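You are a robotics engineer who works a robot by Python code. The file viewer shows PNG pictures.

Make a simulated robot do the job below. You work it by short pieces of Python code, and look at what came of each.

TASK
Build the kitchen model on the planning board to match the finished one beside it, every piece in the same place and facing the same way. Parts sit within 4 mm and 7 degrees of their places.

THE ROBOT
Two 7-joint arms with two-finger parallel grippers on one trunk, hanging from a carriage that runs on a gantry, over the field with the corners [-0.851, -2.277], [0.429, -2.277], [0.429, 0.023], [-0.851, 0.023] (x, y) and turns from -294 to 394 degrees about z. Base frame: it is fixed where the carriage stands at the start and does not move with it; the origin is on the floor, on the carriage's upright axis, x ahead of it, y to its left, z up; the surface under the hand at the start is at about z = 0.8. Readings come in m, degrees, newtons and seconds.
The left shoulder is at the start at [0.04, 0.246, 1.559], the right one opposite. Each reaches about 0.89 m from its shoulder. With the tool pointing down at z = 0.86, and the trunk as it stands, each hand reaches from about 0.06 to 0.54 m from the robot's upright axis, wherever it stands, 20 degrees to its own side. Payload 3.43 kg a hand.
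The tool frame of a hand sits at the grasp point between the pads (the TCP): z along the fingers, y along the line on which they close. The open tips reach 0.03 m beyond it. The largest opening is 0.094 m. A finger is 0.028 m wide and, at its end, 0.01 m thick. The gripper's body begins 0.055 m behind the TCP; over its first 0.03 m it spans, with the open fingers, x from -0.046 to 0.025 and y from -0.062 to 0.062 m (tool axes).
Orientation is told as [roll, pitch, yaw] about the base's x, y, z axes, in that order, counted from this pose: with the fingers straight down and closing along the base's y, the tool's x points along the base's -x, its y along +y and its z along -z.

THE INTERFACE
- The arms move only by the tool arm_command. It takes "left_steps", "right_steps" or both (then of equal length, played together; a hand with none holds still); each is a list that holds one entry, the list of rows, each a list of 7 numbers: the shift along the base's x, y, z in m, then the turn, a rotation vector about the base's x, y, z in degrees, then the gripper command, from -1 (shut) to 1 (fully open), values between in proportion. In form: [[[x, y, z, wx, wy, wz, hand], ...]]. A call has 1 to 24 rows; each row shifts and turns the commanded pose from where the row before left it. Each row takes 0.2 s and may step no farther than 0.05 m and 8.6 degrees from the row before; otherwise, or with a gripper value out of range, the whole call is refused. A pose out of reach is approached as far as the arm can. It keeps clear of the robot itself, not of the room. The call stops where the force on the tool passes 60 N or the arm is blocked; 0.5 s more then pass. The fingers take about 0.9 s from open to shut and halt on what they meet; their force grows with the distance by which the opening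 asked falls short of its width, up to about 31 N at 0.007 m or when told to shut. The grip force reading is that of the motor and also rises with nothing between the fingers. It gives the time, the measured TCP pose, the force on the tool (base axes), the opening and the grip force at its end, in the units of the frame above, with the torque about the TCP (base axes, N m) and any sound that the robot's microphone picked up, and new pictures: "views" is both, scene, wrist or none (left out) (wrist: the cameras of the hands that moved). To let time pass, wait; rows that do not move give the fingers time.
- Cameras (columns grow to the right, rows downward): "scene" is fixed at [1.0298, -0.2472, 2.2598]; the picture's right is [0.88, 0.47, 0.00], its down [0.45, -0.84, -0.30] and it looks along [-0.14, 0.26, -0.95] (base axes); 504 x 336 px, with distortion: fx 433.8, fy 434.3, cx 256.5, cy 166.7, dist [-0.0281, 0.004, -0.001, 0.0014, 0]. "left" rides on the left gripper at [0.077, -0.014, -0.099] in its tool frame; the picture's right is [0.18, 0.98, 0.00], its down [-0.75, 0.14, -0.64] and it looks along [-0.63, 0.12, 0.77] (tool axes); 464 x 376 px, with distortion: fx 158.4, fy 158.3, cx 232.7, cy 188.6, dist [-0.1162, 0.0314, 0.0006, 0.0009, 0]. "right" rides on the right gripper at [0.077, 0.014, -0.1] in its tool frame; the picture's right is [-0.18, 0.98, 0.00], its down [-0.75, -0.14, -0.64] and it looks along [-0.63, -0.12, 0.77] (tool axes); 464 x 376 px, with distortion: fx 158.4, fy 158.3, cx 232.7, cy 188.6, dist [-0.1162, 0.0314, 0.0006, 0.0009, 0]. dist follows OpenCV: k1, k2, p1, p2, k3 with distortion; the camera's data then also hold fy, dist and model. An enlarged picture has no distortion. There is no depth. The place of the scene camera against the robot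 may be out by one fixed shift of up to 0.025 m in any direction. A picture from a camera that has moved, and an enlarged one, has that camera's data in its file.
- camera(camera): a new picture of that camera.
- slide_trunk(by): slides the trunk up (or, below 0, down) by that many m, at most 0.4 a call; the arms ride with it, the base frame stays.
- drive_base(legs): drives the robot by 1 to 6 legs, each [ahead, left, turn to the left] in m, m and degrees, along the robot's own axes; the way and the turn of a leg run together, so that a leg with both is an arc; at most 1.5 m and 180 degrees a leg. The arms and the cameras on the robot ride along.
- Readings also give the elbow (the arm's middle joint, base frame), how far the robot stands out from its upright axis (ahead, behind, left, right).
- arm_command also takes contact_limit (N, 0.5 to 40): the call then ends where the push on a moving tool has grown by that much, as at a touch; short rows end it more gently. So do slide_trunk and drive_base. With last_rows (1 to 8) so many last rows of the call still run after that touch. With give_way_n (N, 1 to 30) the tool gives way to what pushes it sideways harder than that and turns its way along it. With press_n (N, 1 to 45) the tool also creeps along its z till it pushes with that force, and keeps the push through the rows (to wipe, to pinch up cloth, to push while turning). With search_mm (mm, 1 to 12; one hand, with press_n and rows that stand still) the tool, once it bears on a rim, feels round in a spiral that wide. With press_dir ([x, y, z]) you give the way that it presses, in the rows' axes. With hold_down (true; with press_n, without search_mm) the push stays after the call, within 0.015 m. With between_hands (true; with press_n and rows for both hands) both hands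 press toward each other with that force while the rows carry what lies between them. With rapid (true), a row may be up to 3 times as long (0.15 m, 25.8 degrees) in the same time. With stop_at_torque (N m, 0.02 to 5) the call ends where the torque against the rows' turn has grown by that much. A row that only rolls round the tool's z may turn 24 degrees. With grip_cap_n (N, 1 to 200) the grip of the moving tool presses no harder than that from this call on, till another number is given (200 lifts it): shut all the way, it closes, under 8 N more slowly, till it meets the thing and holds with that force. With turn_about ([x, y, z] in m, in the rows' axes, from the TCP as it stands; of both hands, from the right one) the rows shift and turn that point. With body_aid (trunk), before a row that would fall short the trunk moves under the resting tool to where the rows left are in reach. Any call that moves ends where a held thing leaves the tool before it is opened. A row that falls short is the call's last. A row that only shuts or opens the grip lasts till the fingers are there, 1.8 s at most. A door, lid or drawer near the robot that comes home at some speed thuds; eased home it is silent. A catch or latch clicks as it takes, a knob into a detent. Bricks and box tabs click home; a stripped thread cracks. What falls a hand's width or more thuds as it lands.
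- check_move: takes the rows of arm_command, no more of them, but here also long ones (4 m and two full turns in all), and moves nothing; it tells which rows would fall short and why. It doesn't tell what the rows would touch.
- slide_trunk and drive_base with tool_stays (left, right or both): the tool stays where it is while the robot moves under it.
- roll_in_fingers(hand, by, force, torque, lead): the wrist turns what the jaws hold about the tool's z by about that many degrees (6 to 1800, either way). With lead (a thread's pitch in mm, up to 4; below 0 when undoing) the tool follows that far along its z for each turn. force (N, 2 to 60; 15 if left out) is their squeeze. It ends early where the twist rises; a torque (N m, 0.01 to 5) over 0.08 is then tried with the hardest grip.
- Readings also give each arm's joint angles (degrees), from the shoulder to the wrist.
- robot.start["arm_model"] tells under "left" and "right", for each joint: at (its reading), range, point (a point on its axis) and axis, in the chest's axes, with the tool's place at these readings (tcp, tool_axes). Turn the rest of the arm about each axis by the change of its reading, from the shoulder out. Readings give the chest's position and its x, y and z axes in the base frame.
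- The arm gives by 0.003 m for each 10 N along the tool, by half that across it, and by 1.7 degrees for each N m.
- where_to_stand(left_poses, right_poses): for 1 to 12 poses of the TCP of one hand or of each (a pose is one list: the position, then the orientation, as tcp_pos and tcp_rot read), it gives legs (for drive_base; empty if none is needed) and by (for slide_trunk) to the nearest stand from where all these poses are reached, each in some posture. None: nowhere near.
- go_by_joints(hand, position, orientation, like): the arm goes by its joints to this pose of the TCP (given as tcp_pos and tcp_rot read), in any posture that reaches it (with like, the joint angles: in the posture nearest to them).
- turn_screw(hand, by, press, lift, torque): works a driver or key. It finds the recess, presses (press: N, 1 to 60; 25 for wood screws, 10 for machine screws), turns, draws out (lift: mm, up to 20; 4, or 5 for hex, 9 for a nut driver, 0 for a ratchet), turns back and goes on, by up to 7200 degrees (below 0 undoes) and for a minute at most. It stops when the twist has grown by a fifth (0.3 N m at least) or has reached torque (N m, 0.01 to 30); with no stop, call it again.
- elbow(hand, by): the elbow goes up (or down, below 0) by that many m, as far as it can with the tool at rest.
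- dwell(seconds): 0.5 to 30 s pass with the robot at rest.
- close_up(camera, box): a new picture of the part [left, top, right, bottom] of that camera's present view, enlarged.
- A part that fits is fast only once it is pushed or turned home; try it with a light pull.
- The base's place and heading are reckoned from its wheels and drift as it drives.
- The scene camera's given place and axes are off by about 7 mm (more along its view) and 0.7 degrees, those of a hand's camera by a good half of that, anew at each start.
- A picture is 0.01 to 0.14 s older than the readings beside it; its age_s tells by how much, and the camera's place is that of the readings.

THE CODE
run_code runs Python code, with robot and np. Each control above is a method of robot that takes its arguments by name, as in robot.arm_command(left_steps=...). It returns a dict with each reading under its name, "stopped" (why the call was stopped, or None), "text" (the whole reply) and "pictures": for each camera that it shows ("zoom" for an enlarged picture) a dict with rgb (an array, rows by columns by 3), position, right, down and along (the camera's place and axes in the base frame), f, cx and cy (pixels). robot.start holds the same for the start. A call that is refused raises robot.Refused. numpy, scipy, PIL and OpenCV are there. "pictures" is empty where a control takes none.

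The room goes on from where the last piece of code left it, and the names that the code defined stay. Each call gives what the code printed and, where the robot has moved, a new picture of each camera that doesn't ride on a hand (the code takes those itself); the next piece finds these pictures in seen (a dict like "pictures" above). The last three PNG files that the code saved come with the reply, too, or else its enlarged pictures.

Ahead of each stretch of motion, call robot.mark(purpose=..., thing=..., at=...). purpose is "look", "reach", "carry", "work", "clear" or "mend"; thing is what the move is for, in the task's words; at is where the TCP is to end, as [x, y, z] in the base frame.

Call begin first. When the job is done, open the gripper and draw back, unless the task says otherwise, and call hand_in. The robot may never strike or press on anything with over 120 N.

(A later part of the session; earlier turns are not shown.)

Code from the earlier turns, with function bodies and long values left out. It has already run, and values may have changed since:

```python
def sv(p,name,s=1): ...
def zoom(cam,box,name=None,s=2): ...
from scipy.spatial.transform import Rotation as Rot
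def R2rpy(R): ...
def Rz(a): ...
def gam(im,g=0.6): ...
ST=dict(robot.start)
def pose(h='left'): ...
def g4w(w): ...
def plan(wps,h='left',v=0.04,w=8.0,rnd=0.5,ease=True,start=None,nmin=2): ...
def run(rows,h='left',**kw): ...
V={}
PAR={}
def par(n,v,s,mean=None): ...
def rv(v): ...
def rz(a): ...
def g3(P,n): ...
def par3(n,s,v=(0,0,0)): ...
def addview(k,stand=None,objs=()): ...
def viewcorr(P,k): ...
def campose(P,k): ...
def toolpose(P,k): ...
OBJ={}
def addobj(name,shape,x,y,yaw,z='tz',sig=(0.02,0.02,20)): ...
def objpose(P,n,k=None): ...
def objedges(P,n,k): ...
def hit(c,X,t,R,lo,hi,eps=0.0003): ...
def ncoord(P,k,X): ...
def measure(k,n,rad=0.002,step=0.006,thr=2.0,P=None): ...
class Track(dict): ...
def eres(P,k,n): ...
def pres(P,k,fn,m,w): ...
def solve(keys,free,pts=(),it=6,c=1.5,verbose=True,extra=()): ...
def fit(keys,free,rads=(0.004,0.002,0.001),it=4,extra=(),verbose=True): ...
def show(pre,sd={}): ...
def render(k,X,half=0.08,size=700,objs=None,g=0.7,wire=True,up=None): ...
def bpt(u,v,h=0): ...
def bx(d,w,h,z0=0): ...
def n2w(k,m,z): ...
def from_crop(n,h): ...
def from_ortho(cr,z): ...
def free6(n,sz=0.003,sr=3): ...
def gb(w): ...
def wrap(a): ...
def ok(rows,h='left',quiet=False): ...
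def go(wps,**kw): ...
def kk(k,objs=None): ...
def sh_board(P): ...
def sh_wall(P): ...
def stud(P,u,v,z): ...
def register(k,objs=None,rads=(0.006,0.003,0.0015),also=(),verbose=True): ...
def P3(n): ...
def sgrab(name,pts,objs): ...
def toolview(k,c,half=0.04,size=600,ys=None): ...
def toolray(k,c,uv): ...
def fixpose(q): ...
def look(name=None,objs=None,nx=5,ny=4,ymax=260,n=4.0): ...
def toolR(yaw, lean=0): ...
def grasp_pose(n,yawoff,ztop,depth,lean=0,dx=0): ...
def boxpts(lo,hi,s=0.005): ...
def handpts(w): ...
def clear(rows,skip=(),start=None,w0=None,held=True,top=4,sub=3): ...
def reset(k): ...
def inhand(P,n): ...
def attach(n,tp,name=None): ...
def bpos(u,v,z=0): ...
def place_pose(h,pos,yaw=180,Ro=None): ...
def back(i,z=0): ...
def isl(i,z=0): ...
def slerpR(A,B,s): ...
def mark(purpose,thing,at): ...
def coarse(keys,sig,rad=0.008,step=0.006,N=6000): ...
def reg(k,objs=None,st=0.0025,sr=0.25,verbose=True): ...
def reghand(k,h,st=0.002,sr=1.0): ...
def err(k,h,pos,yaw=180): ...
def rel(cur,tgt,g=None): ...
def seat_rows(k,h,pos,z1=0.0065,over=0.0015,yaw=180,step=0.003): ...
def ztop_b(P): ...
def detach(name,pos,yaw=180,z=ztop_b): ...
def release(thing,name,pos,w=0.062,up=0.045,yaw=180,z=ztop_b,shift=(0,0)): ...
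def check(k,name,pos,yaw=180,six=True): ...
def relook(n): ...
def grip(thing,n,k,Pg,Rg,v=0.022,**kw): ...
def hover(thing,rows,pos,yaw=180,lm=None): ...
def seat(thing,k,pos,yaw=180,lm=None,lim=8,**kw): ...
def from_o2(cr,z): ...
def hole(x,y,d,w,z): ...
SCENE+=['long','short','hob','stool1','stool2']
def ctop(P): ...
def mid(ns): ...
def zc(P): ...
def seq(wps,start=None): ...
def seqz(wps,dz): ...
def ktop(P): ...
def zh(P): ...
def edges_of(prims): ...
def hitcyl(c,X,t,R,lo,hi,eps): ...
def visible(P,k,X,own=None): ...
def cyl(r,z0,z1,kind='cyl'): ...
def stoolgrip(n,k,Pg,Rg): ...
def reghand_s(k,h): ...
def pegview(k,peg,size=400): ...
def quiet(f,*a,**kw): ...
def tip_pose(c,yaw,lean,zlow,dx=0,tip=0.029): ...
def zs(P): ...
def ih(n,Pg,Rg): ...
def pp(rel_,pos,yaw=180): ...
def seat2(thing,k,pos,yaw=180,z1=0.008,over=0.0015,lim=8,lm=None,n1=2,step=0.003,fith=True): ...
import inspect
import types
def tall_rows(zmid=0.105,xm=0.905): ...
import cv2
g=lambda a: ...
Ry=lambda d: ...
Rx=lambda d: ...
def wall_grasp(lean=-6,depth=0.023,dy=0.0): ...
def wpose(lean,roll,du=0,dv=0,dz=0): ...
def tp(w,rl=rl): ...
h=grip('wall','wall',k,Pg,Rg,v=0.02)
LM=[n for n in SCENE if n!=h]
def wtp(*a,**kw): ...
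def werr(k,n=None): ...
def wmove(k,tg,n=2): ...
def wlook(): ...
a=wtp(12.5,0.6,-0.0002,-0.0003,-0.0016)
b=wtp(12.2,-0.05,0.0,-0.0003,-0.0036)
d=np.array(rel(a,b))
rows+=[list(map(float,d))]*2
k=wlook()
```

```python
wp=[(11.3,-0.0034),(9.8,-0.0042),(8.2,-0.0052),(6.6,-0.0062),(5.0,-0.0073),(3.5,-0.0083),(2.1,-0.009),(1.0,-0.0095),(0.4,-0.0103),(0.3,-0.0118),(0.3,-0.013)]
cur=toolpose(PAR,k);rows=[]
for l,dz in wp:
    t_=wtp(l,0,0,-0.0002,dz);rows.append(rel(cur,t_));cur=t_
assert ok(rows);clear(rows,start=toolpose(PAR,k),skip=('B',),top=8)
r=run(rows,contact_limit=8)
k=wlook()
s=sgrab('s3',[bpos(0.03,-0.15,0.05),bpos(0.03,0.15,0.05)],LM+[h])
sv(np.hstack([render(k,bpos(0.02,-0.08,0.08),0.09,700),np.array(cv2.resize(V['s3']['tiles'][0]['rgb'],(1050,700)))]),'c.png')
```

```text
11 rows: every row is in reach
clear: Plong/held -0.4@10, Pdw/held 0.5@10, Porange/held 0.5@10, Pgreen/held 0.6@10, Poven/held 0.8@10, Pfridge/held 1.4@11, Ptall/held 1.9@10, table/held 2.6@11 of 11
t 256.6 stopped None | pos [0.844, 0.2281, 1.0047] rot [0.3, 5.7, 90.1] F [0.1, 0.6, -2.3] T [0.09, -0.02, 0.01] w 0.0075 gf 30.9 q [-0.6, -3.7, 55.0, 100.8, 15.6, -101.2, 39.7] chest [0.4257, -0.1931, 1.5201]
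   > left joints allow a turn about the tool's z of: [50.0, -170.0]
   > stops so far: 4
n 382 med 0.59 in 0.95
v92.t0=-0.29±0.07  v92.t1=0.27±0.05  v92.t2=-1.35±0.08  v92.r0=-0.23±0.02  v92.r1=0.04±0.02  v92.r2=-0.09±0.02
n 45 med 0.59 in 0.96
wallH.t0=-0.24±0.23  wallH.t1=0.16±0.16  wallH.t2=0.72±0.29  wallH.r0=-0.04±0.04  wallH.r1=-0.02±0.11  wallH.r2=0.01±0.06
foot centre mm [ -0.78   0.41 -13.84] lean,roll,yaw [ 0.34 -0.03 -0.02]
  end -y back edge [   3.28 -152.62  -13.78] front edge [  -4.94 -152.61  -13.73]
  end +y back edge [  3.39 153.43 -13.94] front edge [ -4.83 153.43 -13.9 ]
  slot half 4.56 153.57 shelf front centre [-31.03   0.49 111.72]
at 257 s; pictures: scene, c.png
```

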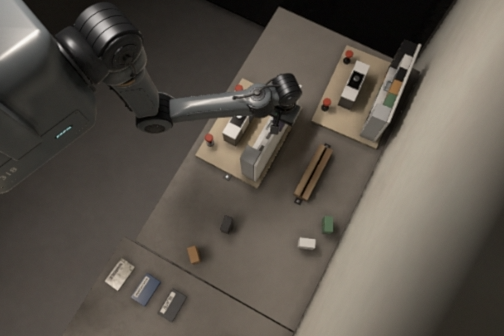

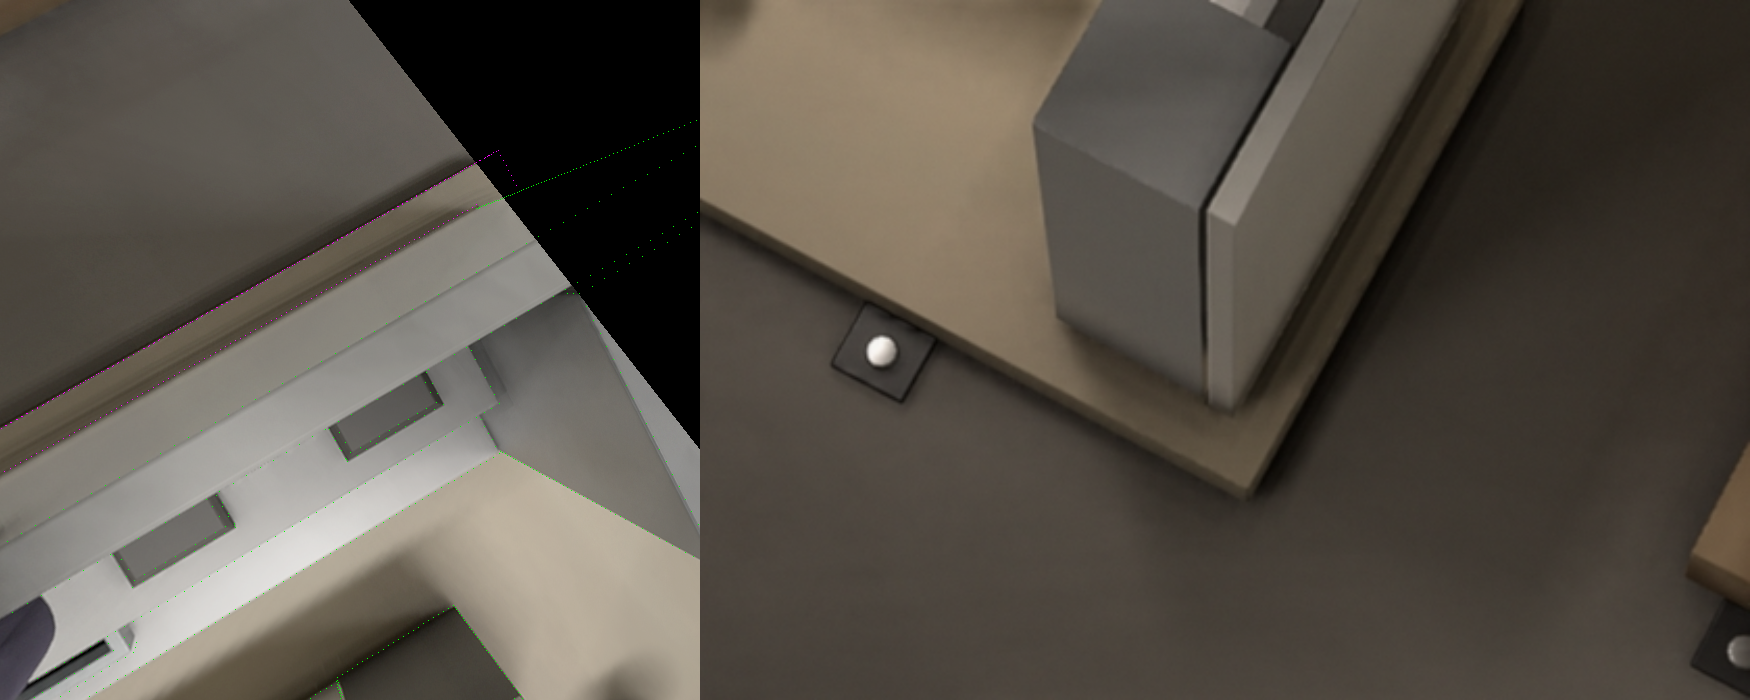

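```python
print(sorted(OBJ))
for n in OBJ:
    if n.startswith(('M','m')):
        try: print(n,OBJ[n]['shape'],objpose(PAR,n)[0].round(4))
        except Exception as e: print(n,e)
print({n:round(float(v),4) for n,v in PAR.items() if n.startswith(('M','m'))})
sv(np.zeros((8,8,3),np.uint8),'b.png')
```

```text
['B', 'Pblue', 'Pdg', 'Pdw', 'Pfridge', 'Pgreen', 'Phob', 'Plong', 'Porange', 'Poven', 'Pshort', 'Psink', 'PstoolL', 'PstoolR', 'Ptall', 'Pwhite', 'blue', 'blueH', 'dg', 'dgH', 'dw', 'dwH', 'fridge', 'fridgeH', 'green', 'green2', 'green2H', 'hob', 'hobH', 'long', 'longH', 'orange', 'orangeH', 'oven', 'ovenH', 'short', 'shortH', 'sink', 'sinkH', 'stool1', 'stool1H', 'stool2', 'stool2H', 'tall', 'tallH', 'wall', 'wallH', 'wd', 'wg', 'white', 'whiteH', 'wo', 'ww']
{}
at 257 s; pictures: b.png
```

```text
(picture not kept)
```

```python
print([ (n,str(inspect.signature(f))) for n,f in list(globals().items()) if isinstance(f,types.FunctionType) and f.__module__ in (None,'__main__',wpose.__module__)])
ims=[]
for kx in ['v41','v65','v66','v88','v91','v55']:
    im=np.ascontiguousarray(np.array(render(kx,[1.02,0.60,0.90],0.2,520,objs=[],wire=False,up=[0,0,1])));cv2.putText(im,kx,(5,20),0,0.7,(255,255,0),2);ims.append(im)
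sv(np.vstack([np.hstack(ims[:3]),np.hstack(ims[3:])]),'b.png')
```

```text
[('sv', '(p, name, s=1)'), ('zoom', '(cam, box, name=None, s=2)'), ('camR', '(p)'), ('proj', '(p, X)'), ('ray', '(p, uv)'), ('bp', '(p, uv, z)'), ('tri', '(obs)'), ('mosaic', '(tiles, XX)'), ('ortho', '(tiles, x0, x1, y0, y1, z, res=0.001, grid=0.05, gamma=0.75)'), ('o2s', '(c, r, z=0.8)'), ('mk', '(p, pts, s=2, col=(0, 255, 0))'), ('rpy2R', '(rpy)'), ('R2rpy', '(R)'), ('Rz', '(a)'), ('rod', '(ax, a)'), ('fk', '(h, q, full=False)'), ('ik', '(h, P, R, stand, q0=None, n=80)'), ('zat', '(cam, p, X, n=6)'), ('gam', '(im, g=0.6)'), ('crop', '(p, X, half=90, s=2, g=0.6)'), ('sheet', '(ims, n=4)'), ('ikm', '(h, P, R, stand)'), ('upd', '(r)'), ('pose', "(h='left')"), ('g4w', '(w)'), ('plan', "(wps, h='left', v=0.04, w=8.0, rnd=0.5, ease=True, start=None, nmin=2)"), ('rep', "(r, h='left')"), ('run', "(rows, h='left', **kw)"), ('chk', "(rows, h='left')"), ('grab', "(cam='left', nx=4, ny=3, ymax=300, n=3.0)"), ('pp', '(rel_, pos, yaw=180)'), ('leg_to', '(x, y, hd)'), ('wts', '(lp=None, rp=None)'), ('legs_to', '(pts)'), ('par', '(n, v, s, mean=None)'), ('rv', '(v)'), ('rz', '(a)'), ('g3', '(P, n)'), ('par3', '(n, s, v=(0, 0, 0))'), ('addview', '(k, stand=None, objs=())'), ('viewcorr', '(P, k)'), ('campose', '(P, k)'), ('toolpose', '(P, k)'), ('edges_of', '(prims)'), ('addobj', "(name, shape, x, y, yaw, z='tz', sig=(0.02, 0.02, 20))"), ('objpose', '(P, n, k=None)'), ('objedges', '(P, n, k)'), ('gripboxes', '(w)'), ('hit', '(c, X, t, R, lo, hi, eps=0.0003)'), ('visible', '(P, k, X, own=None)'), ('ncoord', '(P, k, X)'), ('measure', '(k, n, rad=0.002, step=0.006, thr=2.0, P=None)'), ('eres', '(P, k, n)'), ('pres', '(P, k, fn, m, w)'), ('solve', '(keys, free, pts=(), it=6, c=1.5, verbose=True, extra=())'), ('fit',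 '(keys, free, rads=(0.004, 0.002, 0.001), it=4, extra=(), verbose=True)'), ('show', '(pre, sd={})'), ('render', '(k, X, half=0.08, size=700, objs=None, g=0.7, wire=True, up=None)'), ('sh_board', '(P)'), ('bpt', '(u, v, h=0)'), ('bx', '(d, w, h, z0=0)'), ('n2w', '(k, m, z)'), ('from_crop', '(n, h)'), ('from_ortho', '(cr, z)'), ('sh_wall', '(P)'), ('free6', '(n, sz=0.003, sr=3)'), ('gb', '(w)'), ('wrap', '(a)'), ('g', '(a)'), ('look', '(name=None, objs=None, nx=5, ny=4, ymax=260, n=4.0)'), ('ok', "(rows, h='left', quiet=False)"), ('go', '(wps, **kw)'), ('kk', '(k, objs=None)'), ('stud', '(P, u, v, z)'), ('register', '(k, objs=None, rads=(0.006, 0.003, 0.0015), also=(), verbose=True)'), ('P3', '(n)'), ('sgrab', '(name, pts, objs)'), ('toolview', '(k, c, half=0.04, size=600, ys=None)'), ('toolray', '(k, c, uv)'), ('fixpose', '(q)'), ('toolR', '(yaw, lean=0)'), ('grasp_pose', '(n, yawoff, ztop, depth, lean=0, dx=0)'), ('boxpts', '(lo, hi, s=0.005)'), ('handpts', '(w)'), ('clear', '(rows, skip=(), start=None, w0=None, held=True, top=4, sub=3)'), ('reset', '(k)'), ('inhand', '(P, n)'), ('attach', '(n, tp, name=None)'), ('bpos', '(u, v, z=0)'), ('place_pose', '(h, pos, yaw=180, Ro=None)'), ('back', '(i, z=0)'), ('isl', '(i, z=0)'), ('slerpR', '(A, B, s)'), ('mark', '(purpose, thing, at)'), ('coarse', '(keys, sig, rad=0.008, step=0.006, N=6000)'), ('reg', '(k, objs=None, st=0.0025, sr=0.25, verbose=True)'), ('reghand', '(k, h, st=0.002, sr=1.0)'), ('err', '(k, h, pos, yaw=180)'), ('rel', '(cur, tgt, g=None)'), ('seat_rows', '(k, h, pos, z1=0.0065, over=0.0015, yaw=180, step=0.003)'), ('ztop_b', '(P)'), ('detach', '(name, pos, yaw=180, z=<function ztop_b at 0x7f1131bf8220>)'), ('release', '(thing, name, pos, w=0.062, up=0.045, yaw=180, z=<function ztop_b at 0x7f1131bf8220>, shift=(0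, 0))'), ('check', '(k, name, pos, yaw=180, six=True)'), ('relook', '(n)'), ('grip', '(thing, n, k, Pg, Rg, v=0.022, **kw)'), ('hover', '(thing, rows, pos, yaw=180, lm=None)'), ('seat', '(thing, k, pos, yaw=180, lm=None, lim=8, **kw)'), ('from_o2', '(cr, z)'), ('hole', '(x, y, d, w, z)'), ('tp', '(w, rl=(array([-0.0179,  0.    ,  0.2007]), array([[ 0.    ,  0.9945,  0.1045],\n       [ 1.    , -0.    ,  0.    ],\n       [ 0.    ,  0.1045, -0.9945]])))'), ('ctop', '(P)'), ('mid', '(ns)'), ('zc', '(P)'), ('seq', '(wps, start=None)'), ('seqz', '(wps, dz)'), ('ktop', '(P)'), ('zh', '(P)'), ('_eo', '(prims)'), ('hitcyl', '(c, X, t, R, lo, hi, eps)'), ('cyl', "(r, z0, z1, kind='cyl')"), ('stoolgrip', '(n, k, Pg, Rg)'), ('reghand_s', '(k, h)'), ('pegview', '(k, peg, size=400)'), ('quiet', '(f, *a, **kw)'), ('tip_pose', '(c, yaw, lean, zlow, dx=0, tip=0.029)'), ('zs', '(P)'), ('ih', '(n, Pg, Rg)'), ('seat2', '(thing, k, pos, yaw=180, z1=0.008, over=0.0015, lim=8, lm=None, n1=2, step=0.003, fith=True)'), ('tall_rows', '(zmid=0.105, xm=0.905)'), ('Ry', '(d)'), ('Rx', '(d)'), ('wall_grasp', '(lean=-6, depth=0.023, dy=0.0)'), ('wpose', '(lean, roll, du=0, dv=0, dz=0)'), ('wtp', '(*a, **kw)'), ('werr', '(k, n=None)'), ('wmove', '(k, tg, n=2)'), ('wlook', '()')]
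at 257 s; pictures: b.png
```

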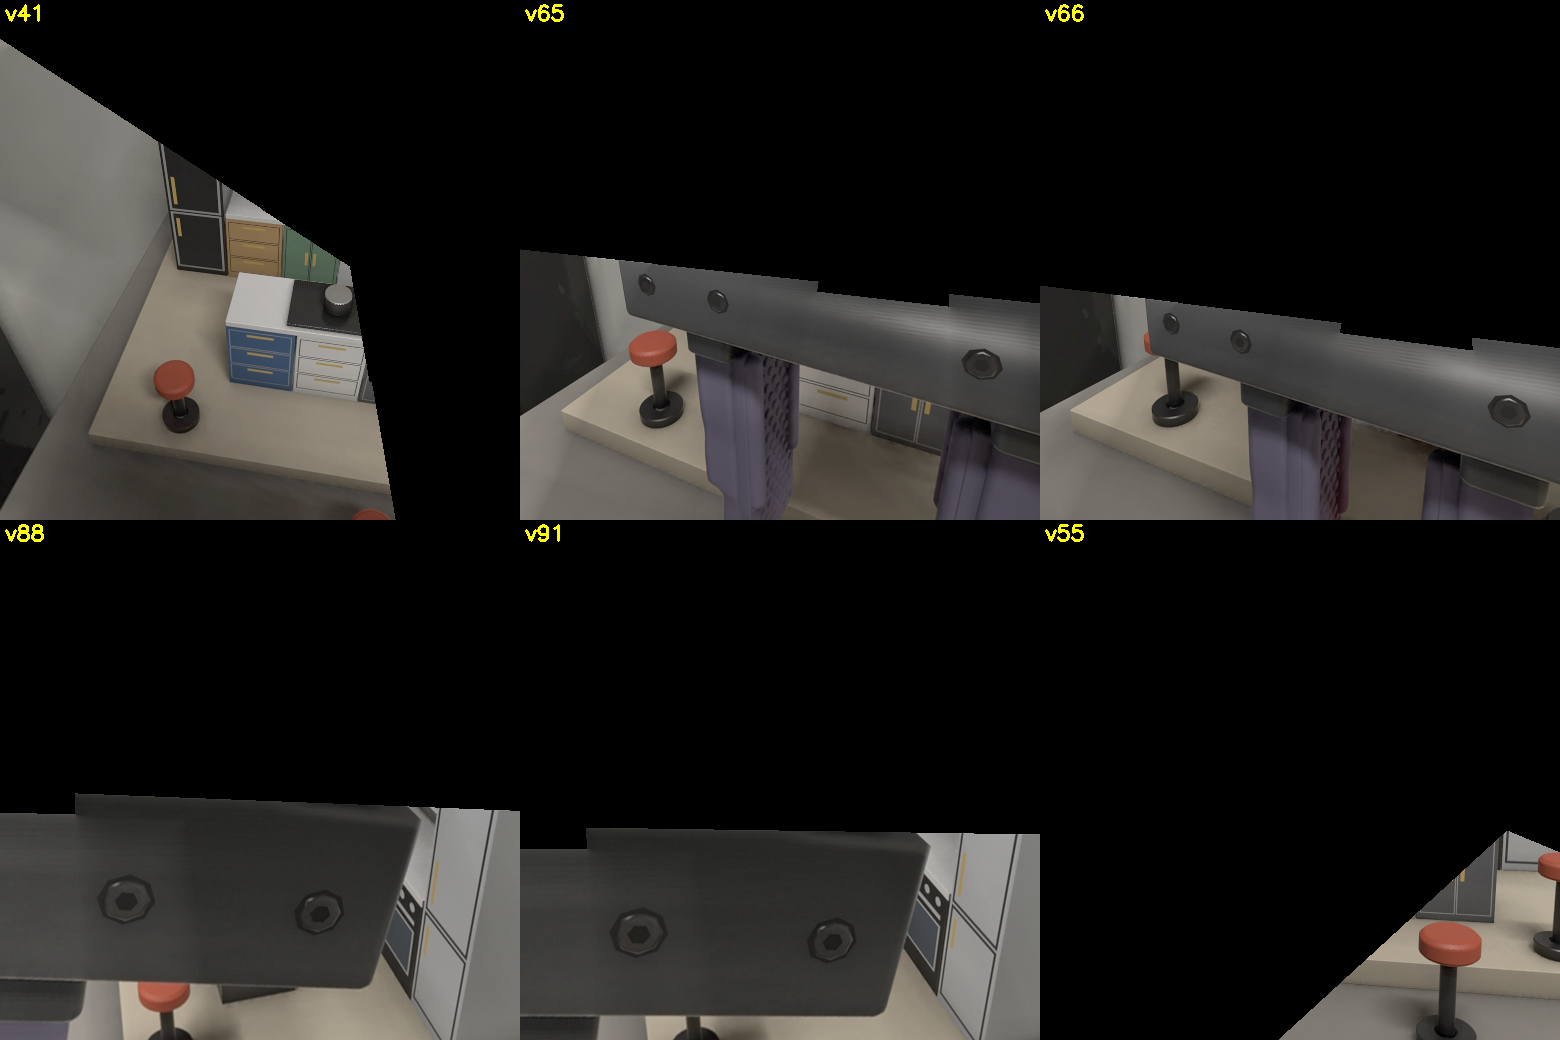

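```python
pl=robot.camera(camera='left')['pictures']['left']
z1=zoom('left',[0,180,130,330])
s=sgrab('s4',[[1.13,0.47,0.90],bpos(0.03,-0.13,0.08)],LM)
sv(pl['rgb'],'a.png');sv(gam(z1['rgb'],0.8),'b.png',2)
sv(np.hstack([cv2.resize(gam(t['rgb'],0.7),(1008,672),interpolation=cv2.INTER_CUBIC) for t in V['s4']['tiles']]),'c.png')
```

```text
at 257 s; pictures: a.png, b.png
```

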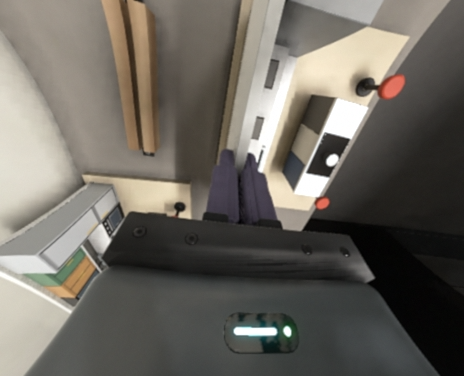

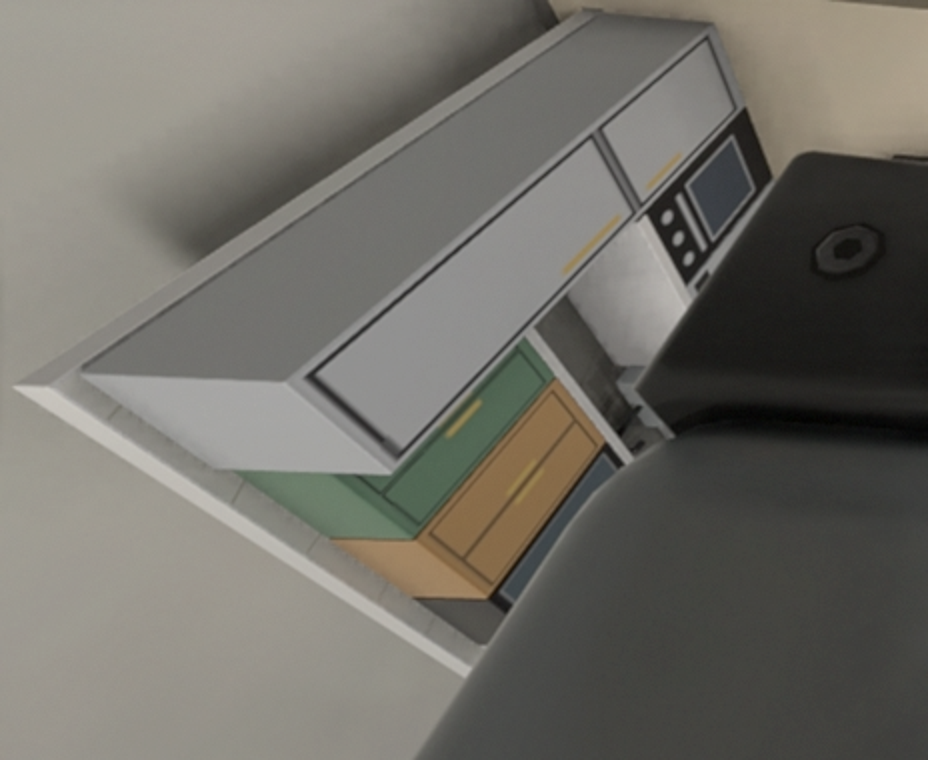

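```python
tl=[z1,zoom('left',[0,220,78,283]),zoom('left',[50,170,128,233]),zoom('left',[30,245,108,308])]
V['m1']={'full':pl,'tiles':tl,'pose':pose('left'),'cam':'left','w':ST['left_grip_width']};fixpose('m1');addview('m1',None,[])
for sfx in ('t0','t1','t2','r0','r1','r2'): PAR['m1.'+sfx]=PAR[k+'.'+sfx]
print(z1['rgb'].shape)
def wray(kx,tile,uv):
    d=np.array(tile['along'])+np.array(tile['right'])*(uv[0]-tile['cx'])/tile['f']+np.array(tile['down'])*(uv[1]-tile['cy'])/tile['f']
    c,R=campose(PAR,kx);dc=V[kx]['R0']@d;return c,dc@R
def onz(cd,z): c,d=cd;return c+d*(z-c[2])/d[2]
def ony(cd,y): c,d=cd;return c+d*(y-c[1])/d[1]
zb=ztop_b(PAR)
P_=lambda u,v:wray('m1',z1,(u/2-0.25,v/2-0.25))
fb=onz(P_(714,22),zb);print('fridge bottom front',fb,'top front on z',onz(P_(288,380),zb+0.1775),'top back',onz(P_(80,373),zb+0.1775))
y0=onz(P_(288,380),zb+0.1775)[1]
print('wall top front corner',ony(P_(50,386),y0-0.0005)-[0,0,zb],'back',ony(P_(15,388),y0-0.0005)-[0,0,zb])
sv(gam(tl[1]['rgb'],0.8),'b.png',2)
```

```text
(380, 464, 3)
fridge bottom front [1.0869 0.3894 0.8177] top front on z [1.0844 0.3872 0.9952] top back [1.1327 0.391  0.9952]
wall top front corner [1.1297 0.3867 0.1832] back [1.1357 0.3867 0.1842]
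at 257 s; pictures: b.png
```

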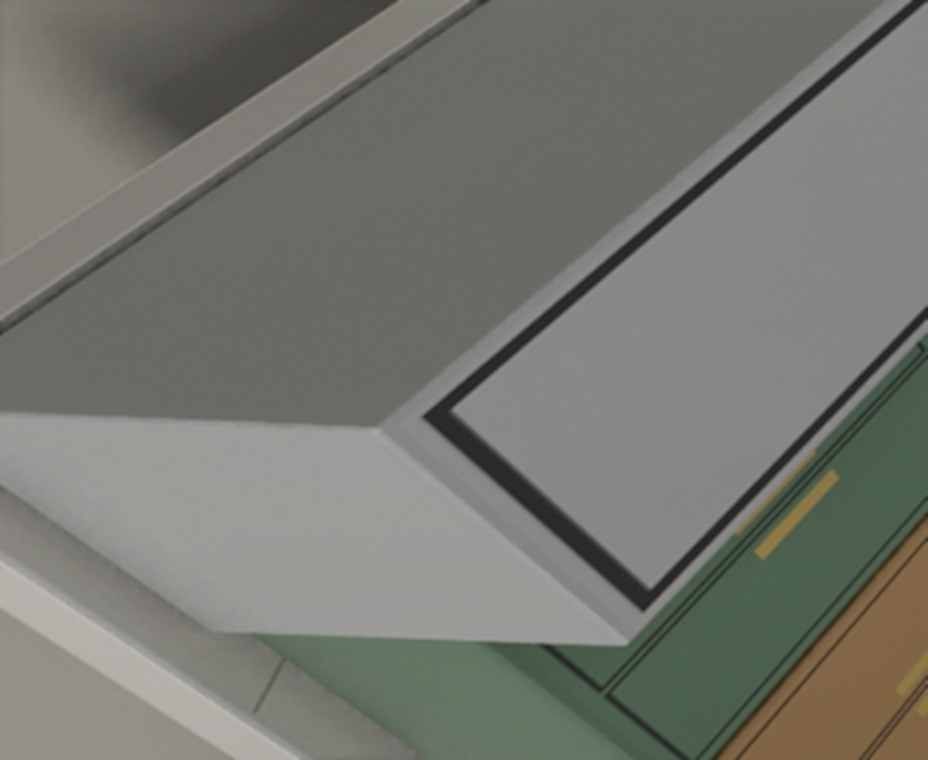

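```python
addobj('Mf','tall',1.1075,0.414,183,z=ztop_b,sig=(0.01,0.01,5));par('Mf.z0',0,0.003)
def mrel(du,dv,dz):
    def fn(P,k=None):
        R=rz(P['Mf.a']);t=np.array([P['Mf.x'],P['Mf.y'],ztop_b(P)+P['Mf.z0']]);return t+R@np.array([-du(P),-dv(P),dz(P)]),R
    return fn
par('M.wz',-0.012,0.005);par('M.wu',0.0286,0.002);par('M.uz',0.0,0.003)
OBJ['Mf']['fn']=mrel(lambda P:0,lambda P:0,lambda P:0)
OBJ['Mw']={'shape':'wall','fn':mrel(lambda P:P['M.wu'],lambda P:2.5*P['b.p'],lambda P:P['M.wz'])}
for i in range(4): OBJ['Mu%d'%i]={'shape':'upper','fn':mrel(lambda P:P['M.wu']-P['w.t']/2-P['w.su'],lambda P,i=i:(i+1)*P['b.p'],lambda P:P['M.wz']+P['w.sz']+P['M.uz'])}
MO=['Mf','Mw','Mu0','Mu1','Mu2'];V['m1']['objs']=MO
coarse(kk('m1',MO),{'Mf.x':0.003,'Mf.y':0.003,'Mf.a':np.radians(2),'M.wz':0.003},rad=0.008)
sd=fit(kk('m1',MO),('Mf.','M.'),rads=(0.002,0.001,0.0007));show('Mf.',sd);show('M.',sd)
sv(render('m1',[1.12,0.43,0.96],0.08,1000,objs=MO,up=[0,0,1]),'b.png')
```

```text
n 26 med 0.49 in 0.92
Mf.x=1108.28±1.52  Mf.y=415.36±1.38  Mf.a=180.81±0.35  Mf.z0=0.24±1.85
M.wz=-12.00±5.00  M.wu=29.03±0.33  M.uz=0.00
at 257 s; pictures: b.png
```

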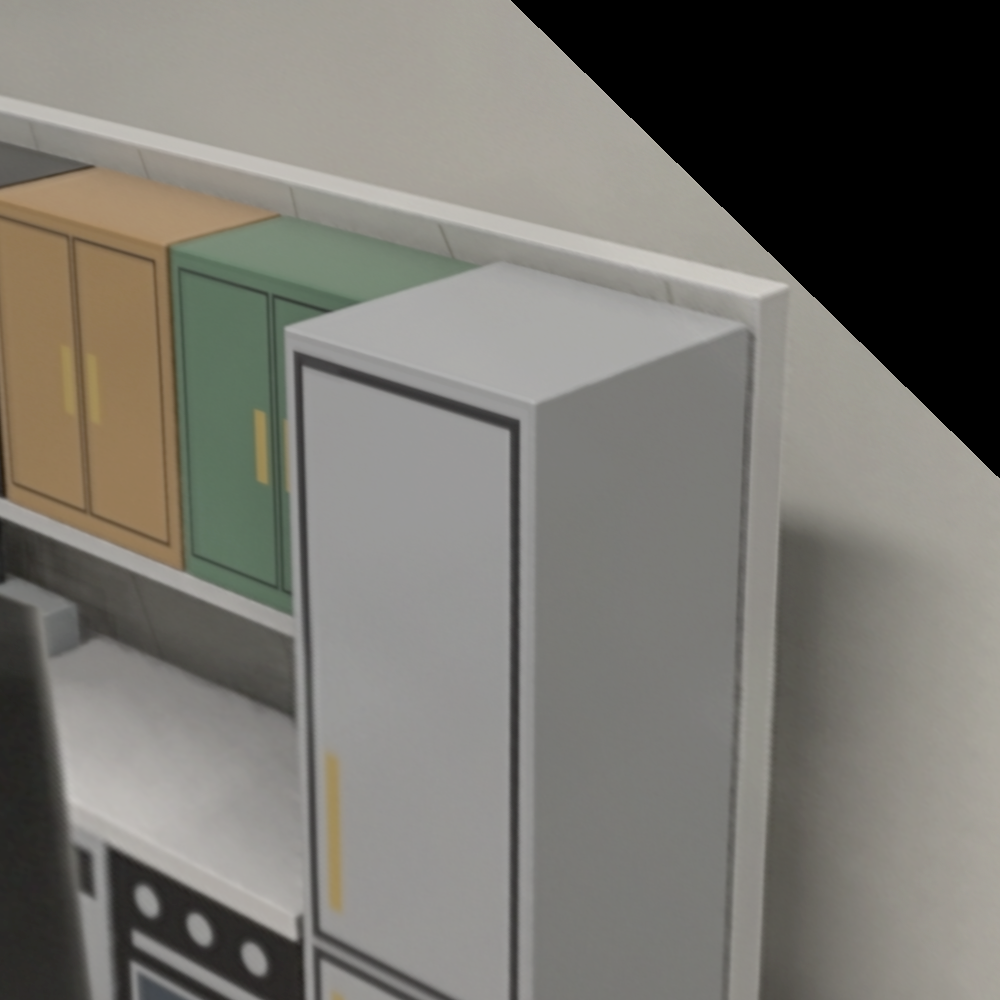

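```python
rows=[[0.0001,-0.0001,-0.002,0,0,0,-1]]*3;assert ok(rows)
r=run(rows,contact_limit=6)
k=wlook()
s=sgrab('s3',[bpos(0.03,-0.15,0.1)],LM+[h])
sv(cv2.resize(gam(V['s3']['tiles'][0]['rgb'],0.7),(1008,672),interpolation=cv2.INTER_CUBIC),'c.png')
```

```text
3 rows: every row is in reach
t 257.9 stopped stopped in row 3 (left hand): the force on the tool changed by as much as was asked; the commanded pose now lies on the row's line, as far along as the tool got | pos [0.8449, 0.2275, 1.0063] rot [0.4, 5.7, 90.0] F [-0.6, 0.2, -2.3] T [0.02, -0.02, -0.01] w 0.0075 gf 30.6 q [-0.7, -3.4, 54.6, 100.6, 15.7, -101.4, 40.1] chest [0.4257, -0.1931, 1.52]
   > left joints allow a turn about the tool's z of: [60.0, -170.0]
   > stops so far: 4
   > stopped in row 3 (left hand): the force on the tool changed by as much as was asked; the commanded pose now lies on the row's line, as far along as the tool got
n 382 med 0.57 in 0.95
v93.t0=-0.48±0.07  v93.t1=0.27±0.05  v93.t2=0.02±0.09  v93.r0=-0.04±0.02  v93.r1=0.03±0.02  v93.r2=-0.05±0.02
n 45 med 0.57 in 0.96
wallH.t0=-0.23±0.23  wallH.t1=0.19±0.16  wallH.t2=0.72±0.29  wallH.r0=-0.05±0.04  wallH.r1=-0.02±0.11  wallH.r2=0.01±0.06
foot centre mm [ -0.36   0.32 -13.77] lean,roll,yaw [0.6  0.01 0.03]
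  end -y back edge [   3.82 -152.7   -13.83] front edge [  -4.4  -152.7   -13.75]
  end +y back edge [  3.68 153.35 -13.8 ] front edge [ -4.54 153.34 -13.72]
  slot half 4.56 153.57 shelf front centre [-30.04   0.3  111.92]
at 258 s; pictures: scene, c.png
```

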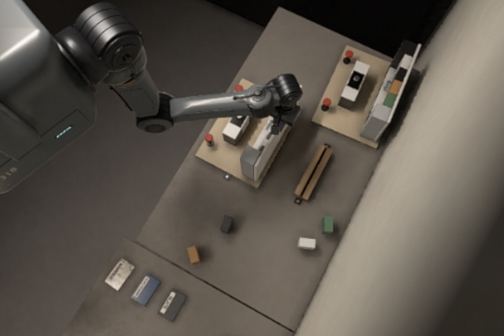

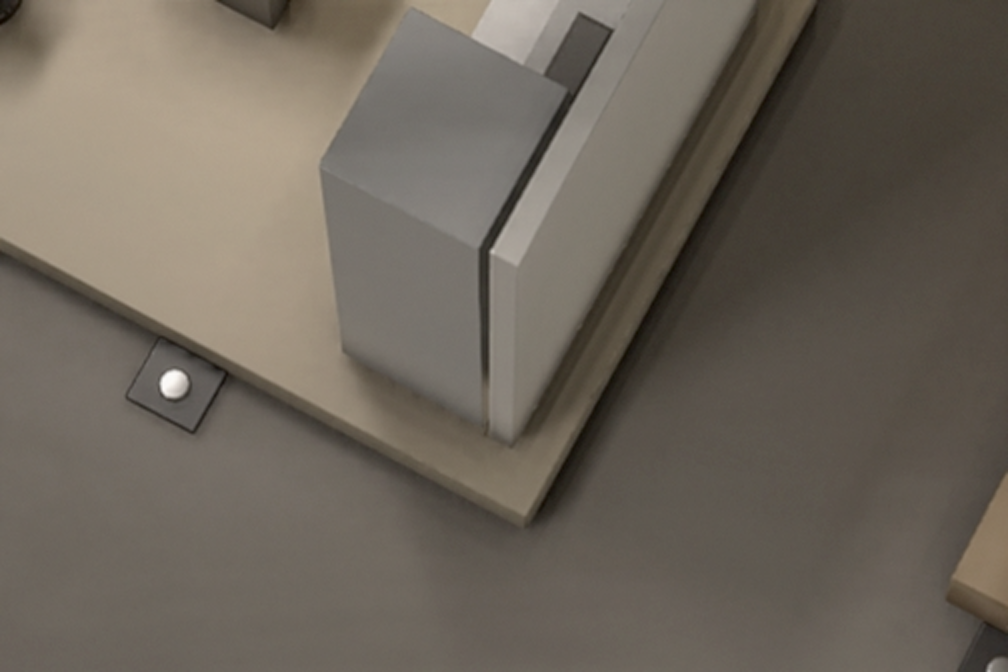

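```python
pw=wpose(0,0,0,0,-0.014)[0]
par('slot.d',0.014,0.001)
def zw(P): return ztop_b(P)-P['slot.d']
r=release('wall','Pwall',pw,w=0.032,up=0.05,z=zw)
LM=[n for n in SCENE if n!='Pwall']
k=look();reg(k,LM);free6('Pwall',0.001,1.5);sd=fit(kk(k,['Pwall']),('Pwall.',),rads=(0.002,0.001,0.0006));show('Pwall.',sd);werr(k,'Pwall')
sv(V[k]['full']['rgb'],'b.png');sv(render(k,bpos(0.01,-0.04,0.12),0.10,900),'c.png')
```

```text
clear: Pwall/f+ 10.1@1, Pwall/f- 13.6@1 of 4
t 259.7 stopped None | pos [0.8445, 0.2278, 1.055] rot [0.5, 5.6, 90.1] F [-0.6, -0.3, -0.2] T [0.01, -0.01, 0.02] w 0.0317 gf 0.2 q [-2.0, -1.6, 52.7, 107.7, 16.0, -109.3, 42.2] chest [0.4257, -0.193, 1.5201]
   > left joints allow a turn about the tool's z of: [30.0, -150.0]
   > stops so far: 4
n 409 med 0.61 in 0.94
v94.t0=0.39±0.07  v94.t1=0.78±0.08  v94.t2=-0.65±0.10  v94.r0=-0.08±0.02  v94.r1=0.09±0.02  v94.r2=-0.05±0.02
n 122 med 0.38 in 0.96
Pwall.x=842.92±0.10  Pwall.y=223.56±0.24  Pwall.a=180.08±0.02  Pwall.z=0.14±0.15  Pwall.rp=0.06±0.04  Pwall.rq=-0.13±0.11
foot centre mm [ -0.08   0.45 -13.86] lean,roll,yaw [-0.06  0.13  0.06]
  end -y back edge [   4.19 -152.57  -14.2 ] front edge [  -4.03 -152.58  -14.21]
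  end +y back edge [  3.88 153.48 -13.52] front edge [ -4.34 153.47 -13.53]
  slot half 4.56 153.57 shelf front centre [-31.19   0.14 111.48]
at 260 s; pictures: scene, b.png, c.png
```

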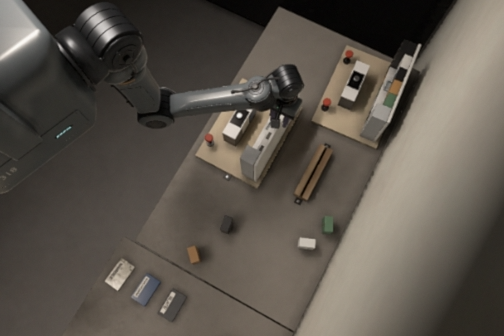

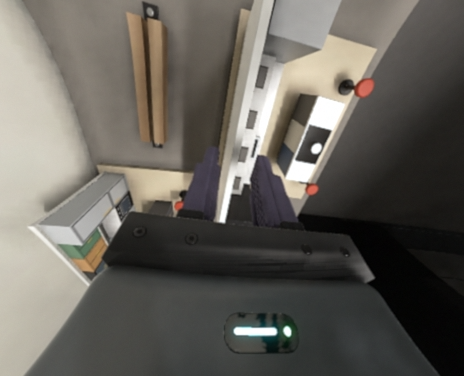

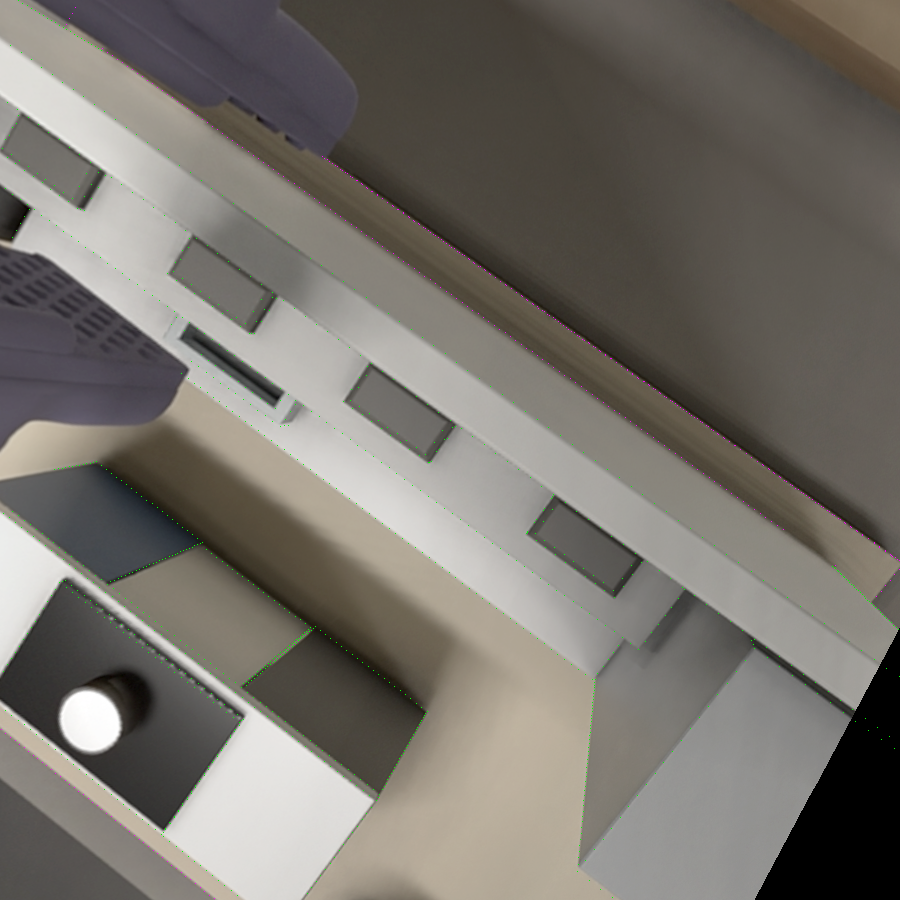

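```python
def upos(i,dz=0,dx=0,dy=0):
    t,R=objpose(PAR,'Pwall');return t+R@np.array([PAR['w.t']/2+PAR['w.su'],-(i-2.5)*PAR['b.p'],PAR['w.sz']])+[dx,dy,dz]
def ugrasp(n,depth,dx=0.003,lean=0):
    c,a=P3(n);return tip_pose(c,a-180,lean,PAR['tz']+PAR['u.h']-depth,dx=dx,tip=0.030)
for i in (1,2,3,4): print(i,upos(i).round(4))
p,R=pose()
for n,i,d in (('wo',2,0.013),('wd',3,0.007),('wg',1,0.007),('ww',4,0.007)):
    Pg,Rg=ugrasp(n,d);Pp,Rp=pp(ih(n,Pg,Rg),upos(i));print(n,Pg.round(4),R2rpy(Rg).round(1),Pp.round(4),R2rpy(Rp).round(1))
    seq([([0.85,0.0,1.05],slerpR(R,Rg,0.4)),(Pg+[0,0,0.04],Rg),(Pg,Rg),(Pg+[0,0,0.04],Rg),([0.78,-0.03,1.0],slerpR(Rg,Rp,0.9)),([0.74,0.08,1.03],Rp),([0.76,Pp[1],1.035],Rp),(Pp+[0,0,0.015],Rp),(Pp,Rp),(Pp+[0,0,0.05],Rp)])
print(ST.get('chest'),[kx for kx in ST])
sv(np.zeros((8,8,3),np.uint8),'b.png')
```

```text
1 [0.8254 0.1467 0.9325]
2 [0.8253 0.1977 0.9327]
3 [0.8253 0.2488 0.9328]
4 [0.8252 0.2998 0.9329]
wo [ 0.788  -0.2458  0.8785] [ 0.   0.  46.6] [0.8223 0.1977 1.009 ] [0. 0. 0.]
10 rows: every row is in reach
wd [ 0.831  -0.1081  0.8845] [0.  0.  9.6] [0.8223 0.2488 1.0151] [ 0.  0. -0.]
10 rows: every row is in reach
wg [1.122  0.0474 0.8845] [ 0.  0. 25.] [0.8224 0.1467 1.0149] [ 0.  0. -0.]
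10 rows: left hand would fall short: row 3, 10 (row 3: the arm is stretched; short by 0.04 m and 0.0 degrees; another posture of the arm reaches the last pose; with body_aid the robot looks for a place from which the rows are in reach)
ww [ 1.0903 -0.0357  0.8845] [  0.    0.  -68.7] [0.8222 0.2998 1.0152] [0. 0. 0.]
10 rows: every row is in reach
None ['stopped', 'text', 't', 'left_tcp_pos', 'left_tcp_rot', 'left_ft_force', 'left_ft_torque', 'left_grip_width', 'left_grip_force', 'left_joint angles', 'left_elbow', 'right_tcp_pos', 'right_tcp_rot', 'right_ft_force', 'right_ft_torque', 'right_grip_width', 'right_grip_force', 'right_joint angles', 'right_elbow', 'trunk travel left (down, up)', 'robot x, y, heading', 'stands out', 'chest position', 'chest axes', 'pictures', 'arm_model', "right joints allow a turn about the tool's z of", 'stops so far', 'stopped in leg 1', 'stopped in leg 2', 'left hand out of reach, approached as far as the arm can', "left joints allow a turn about the tool's z of", 'left_mean force', 'right_mean force', 'stopped in row 4 (left hand)', 'stopped in row 17 (left hand)', 'stopped in row 5 (left hand)', 'stopped in row 6 (left hand)', 'stopped in row 3 (left hand)']
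at 260 s; pictures: scene, b.png
```

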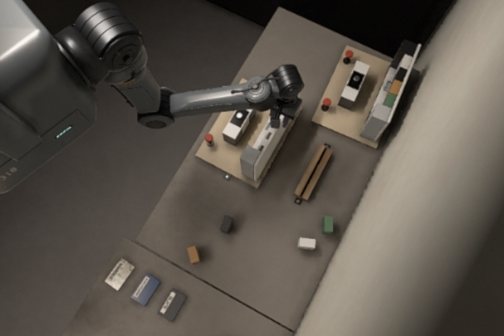

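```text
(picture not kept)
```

```python
Pg,Rg=ugrasp('wo',0.013)
rows=plan([([0.835,0.04,1.058],slerpR(R,Rg,0.35),g4w(0.05)),([0.80,-0.17,0.98],slerpR(R,Rg,0.85),g4w(0.068)),(Pg+[0,0,0.036],Rg,g4w(0.068))],v=0.045);c=clear(rows);assert c>0.008 and ok(rows)
mark('reach','orange upper cabinet',Pg);r=run(rows)
k=relook('wo')
sv(V[k]['full']['rgb'],'b.png');sv(render(k,[*P3('wo')[0],0.845],0.06,800,up=[0,0,1]),'c.png')
```

```text
clear: wo/f- 24.8@13, wo/f+ 24.8@13 of 13
13 rows: every row is in reach
t 262.8 stopped None | pos [0.7889, -0.2472, 0.9145] rot [-0.5, 0.5, 46.7] F [-0.6, 0.1, 1.2] T [0.02, -0.01, 0.01] w 0.0678 gf 0.0 q [-4.3, 0.5, -28.2, 87.0, 8.9, -82.4, 86.1] chest [0.4257, -0.193, 1.5201]
   > left joints allow a turn about the tool's z of: [360.0, -100.0]
   > stops so far: 4
n 92 med 0.36 in 0.98
v95.t0=0.37±0.09  v95.t1=0.55±0.07  v95.t2=-1.02±0.17  v95.r0=0.11±0.04  v95.r1=0.37±0.05  v95.r2=-0.05±0.02
n 52 med 0.4 in 0.98
wo moved [-0.02  0.02] 0.26
at 263 s; pictures: scene, b.png, c.png
```

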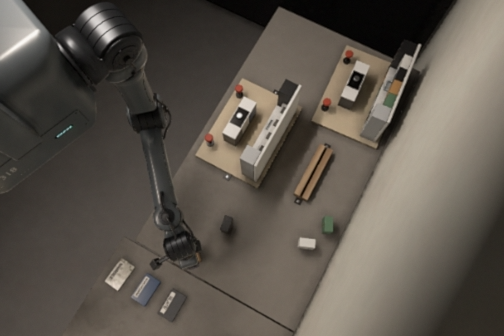

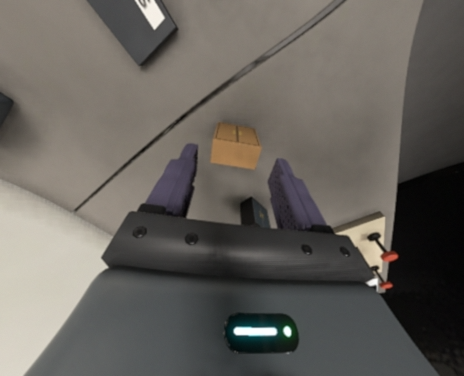

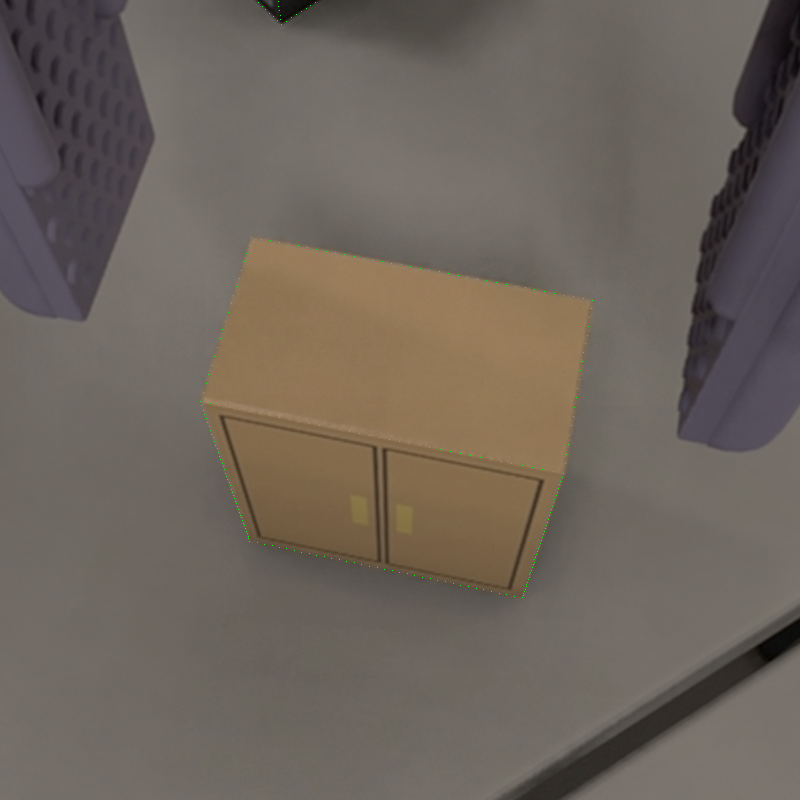

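```python
Pg,Rg=ugrasp('wo',0.013)
h=grip('orange upper cabinet','wo',k,Pg,Rg,v=0.02,grip_cap_n=18)
LM=[n for n in SCENE if n!=h]
k=look();reg(k,LM);reghand(k,h,st=0.002,sr=1.0);t_,R_=inhand(PAR,h)
print('in hand',t_.round(4),'top at tool z',round(t_[2]-PAR['u.h'],4),Rot.from_matrix(R_@OBJ[h]['rel'][1].T).as_rotvec(degrees=True).round(2))
sv(render(k,objpose(PAR,h,k)[0]+[0,0,0.045],0.045,900,up=[0,0,1]),'c.png')
```

```text
clear: wo/f+ 8.9@3, wo/f- 9.2@4 of 4
t 265.1 stopped None | pos [0.7886, -0.2458, 0.8781] rot [-0.3, 0.0, 47.1] F [0.3, 0.2, -0.3] T [0.02, 0.01, 0.0] w 0.0487 gf 16.0 q [-3.0, -0.6, -27.9, 79.4, 9.2, -76.7, 86.1] chest [0.4257, -0.1931, 1.5201]
   > left joints allow a turn about the tool's z of: [360.0, -70.0]
   > stops so far: 4
n 12 med 0.17 in 1.0
v96.t0=0.05±0.59  v96.t1=-0.13±0.57  v96.t2=1.06±0.78  v96.r0=0.03±0.13  v96.r1=0.02±0.13  v96.r2=-0.00±0.11
n 38 med 0.41 in 1.0
woH.t0=-2.18±0.10  woH.t1=-0.09±0.12  woH.t2=2.28±0.21  woH.r0=-0.28±0.23  woH.r1=-0.60±0.10  woH.r2=0.18±0.20
in hand [-0.0052 -0.0001  0.0786] top at tool z 0.0193 [-0.28 -0.6   0.18]
at 265 s; pictures: scene, c.png
```

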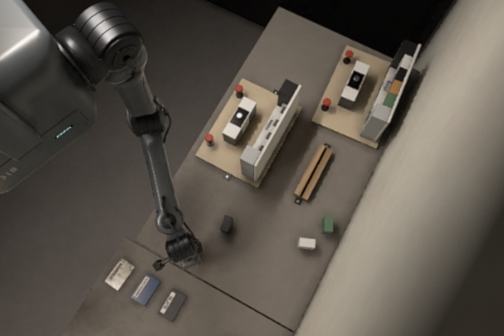

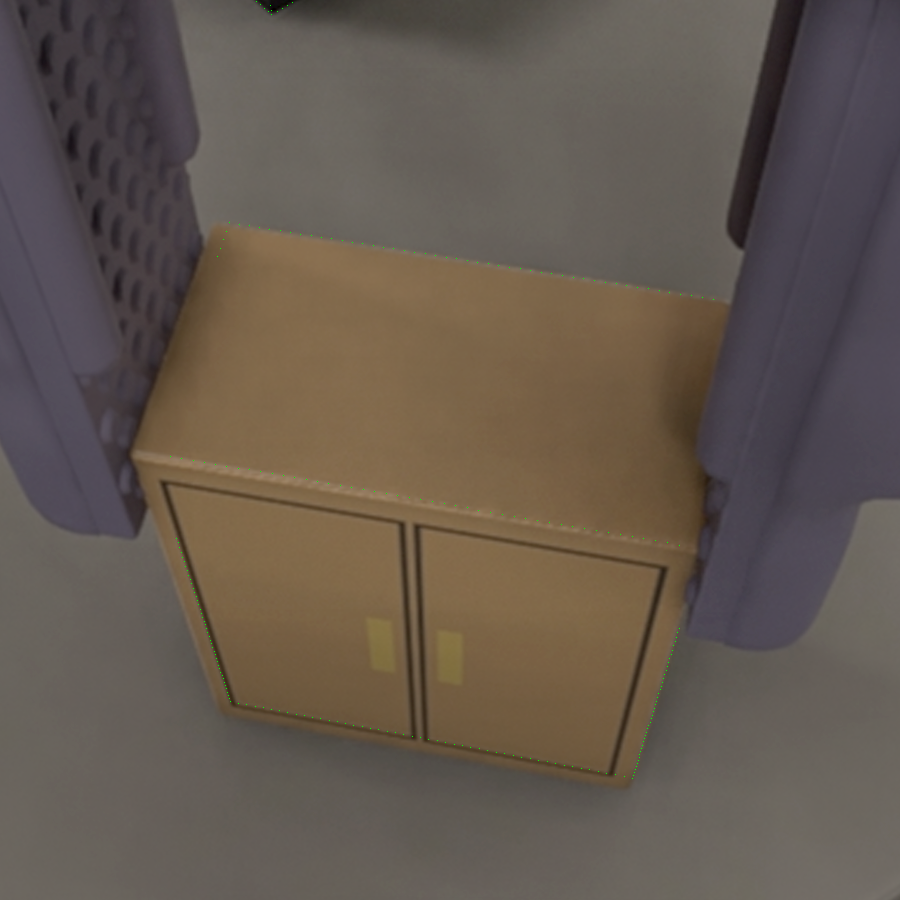

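```python
def uhand(k,h,rads=(0.0009,0.0006,0.0005),zero=False):
    if zero:
        for i in range(3): PAR[h+'.t%d'%i]=0;PAR[h+'.r%d'%i]=0
    sd=fit(kk(k,[h]),(h+'.',),rads=rads);show(h+'.',sd);t_,R_=inhand(PAR,h)
    print('in hand',(t_*1000).round(1),'top at tool z',round((t_[2]-PAR['u.h'])*1000,1))
uhand(k,h,zero=True)
sv(render(k,objpose(PAR,h,k)[0]+[0,0,0.045],0.045,900,up=[0,0,1]),'c.png')
```

```text
n 39 med 0.21 in 1.0
woH.t0=0.25±0.10  woH.t1=0.15±0.11  woH.t2=0.29±0.20  woH.r0=-0.10±0.20  woH.r1=0.49±0.10  woH.r2=0.17±0.18
in hand [-2.7  0.1 76.6] top at tool z 17.3
at 265 s; pictures: c.png
```

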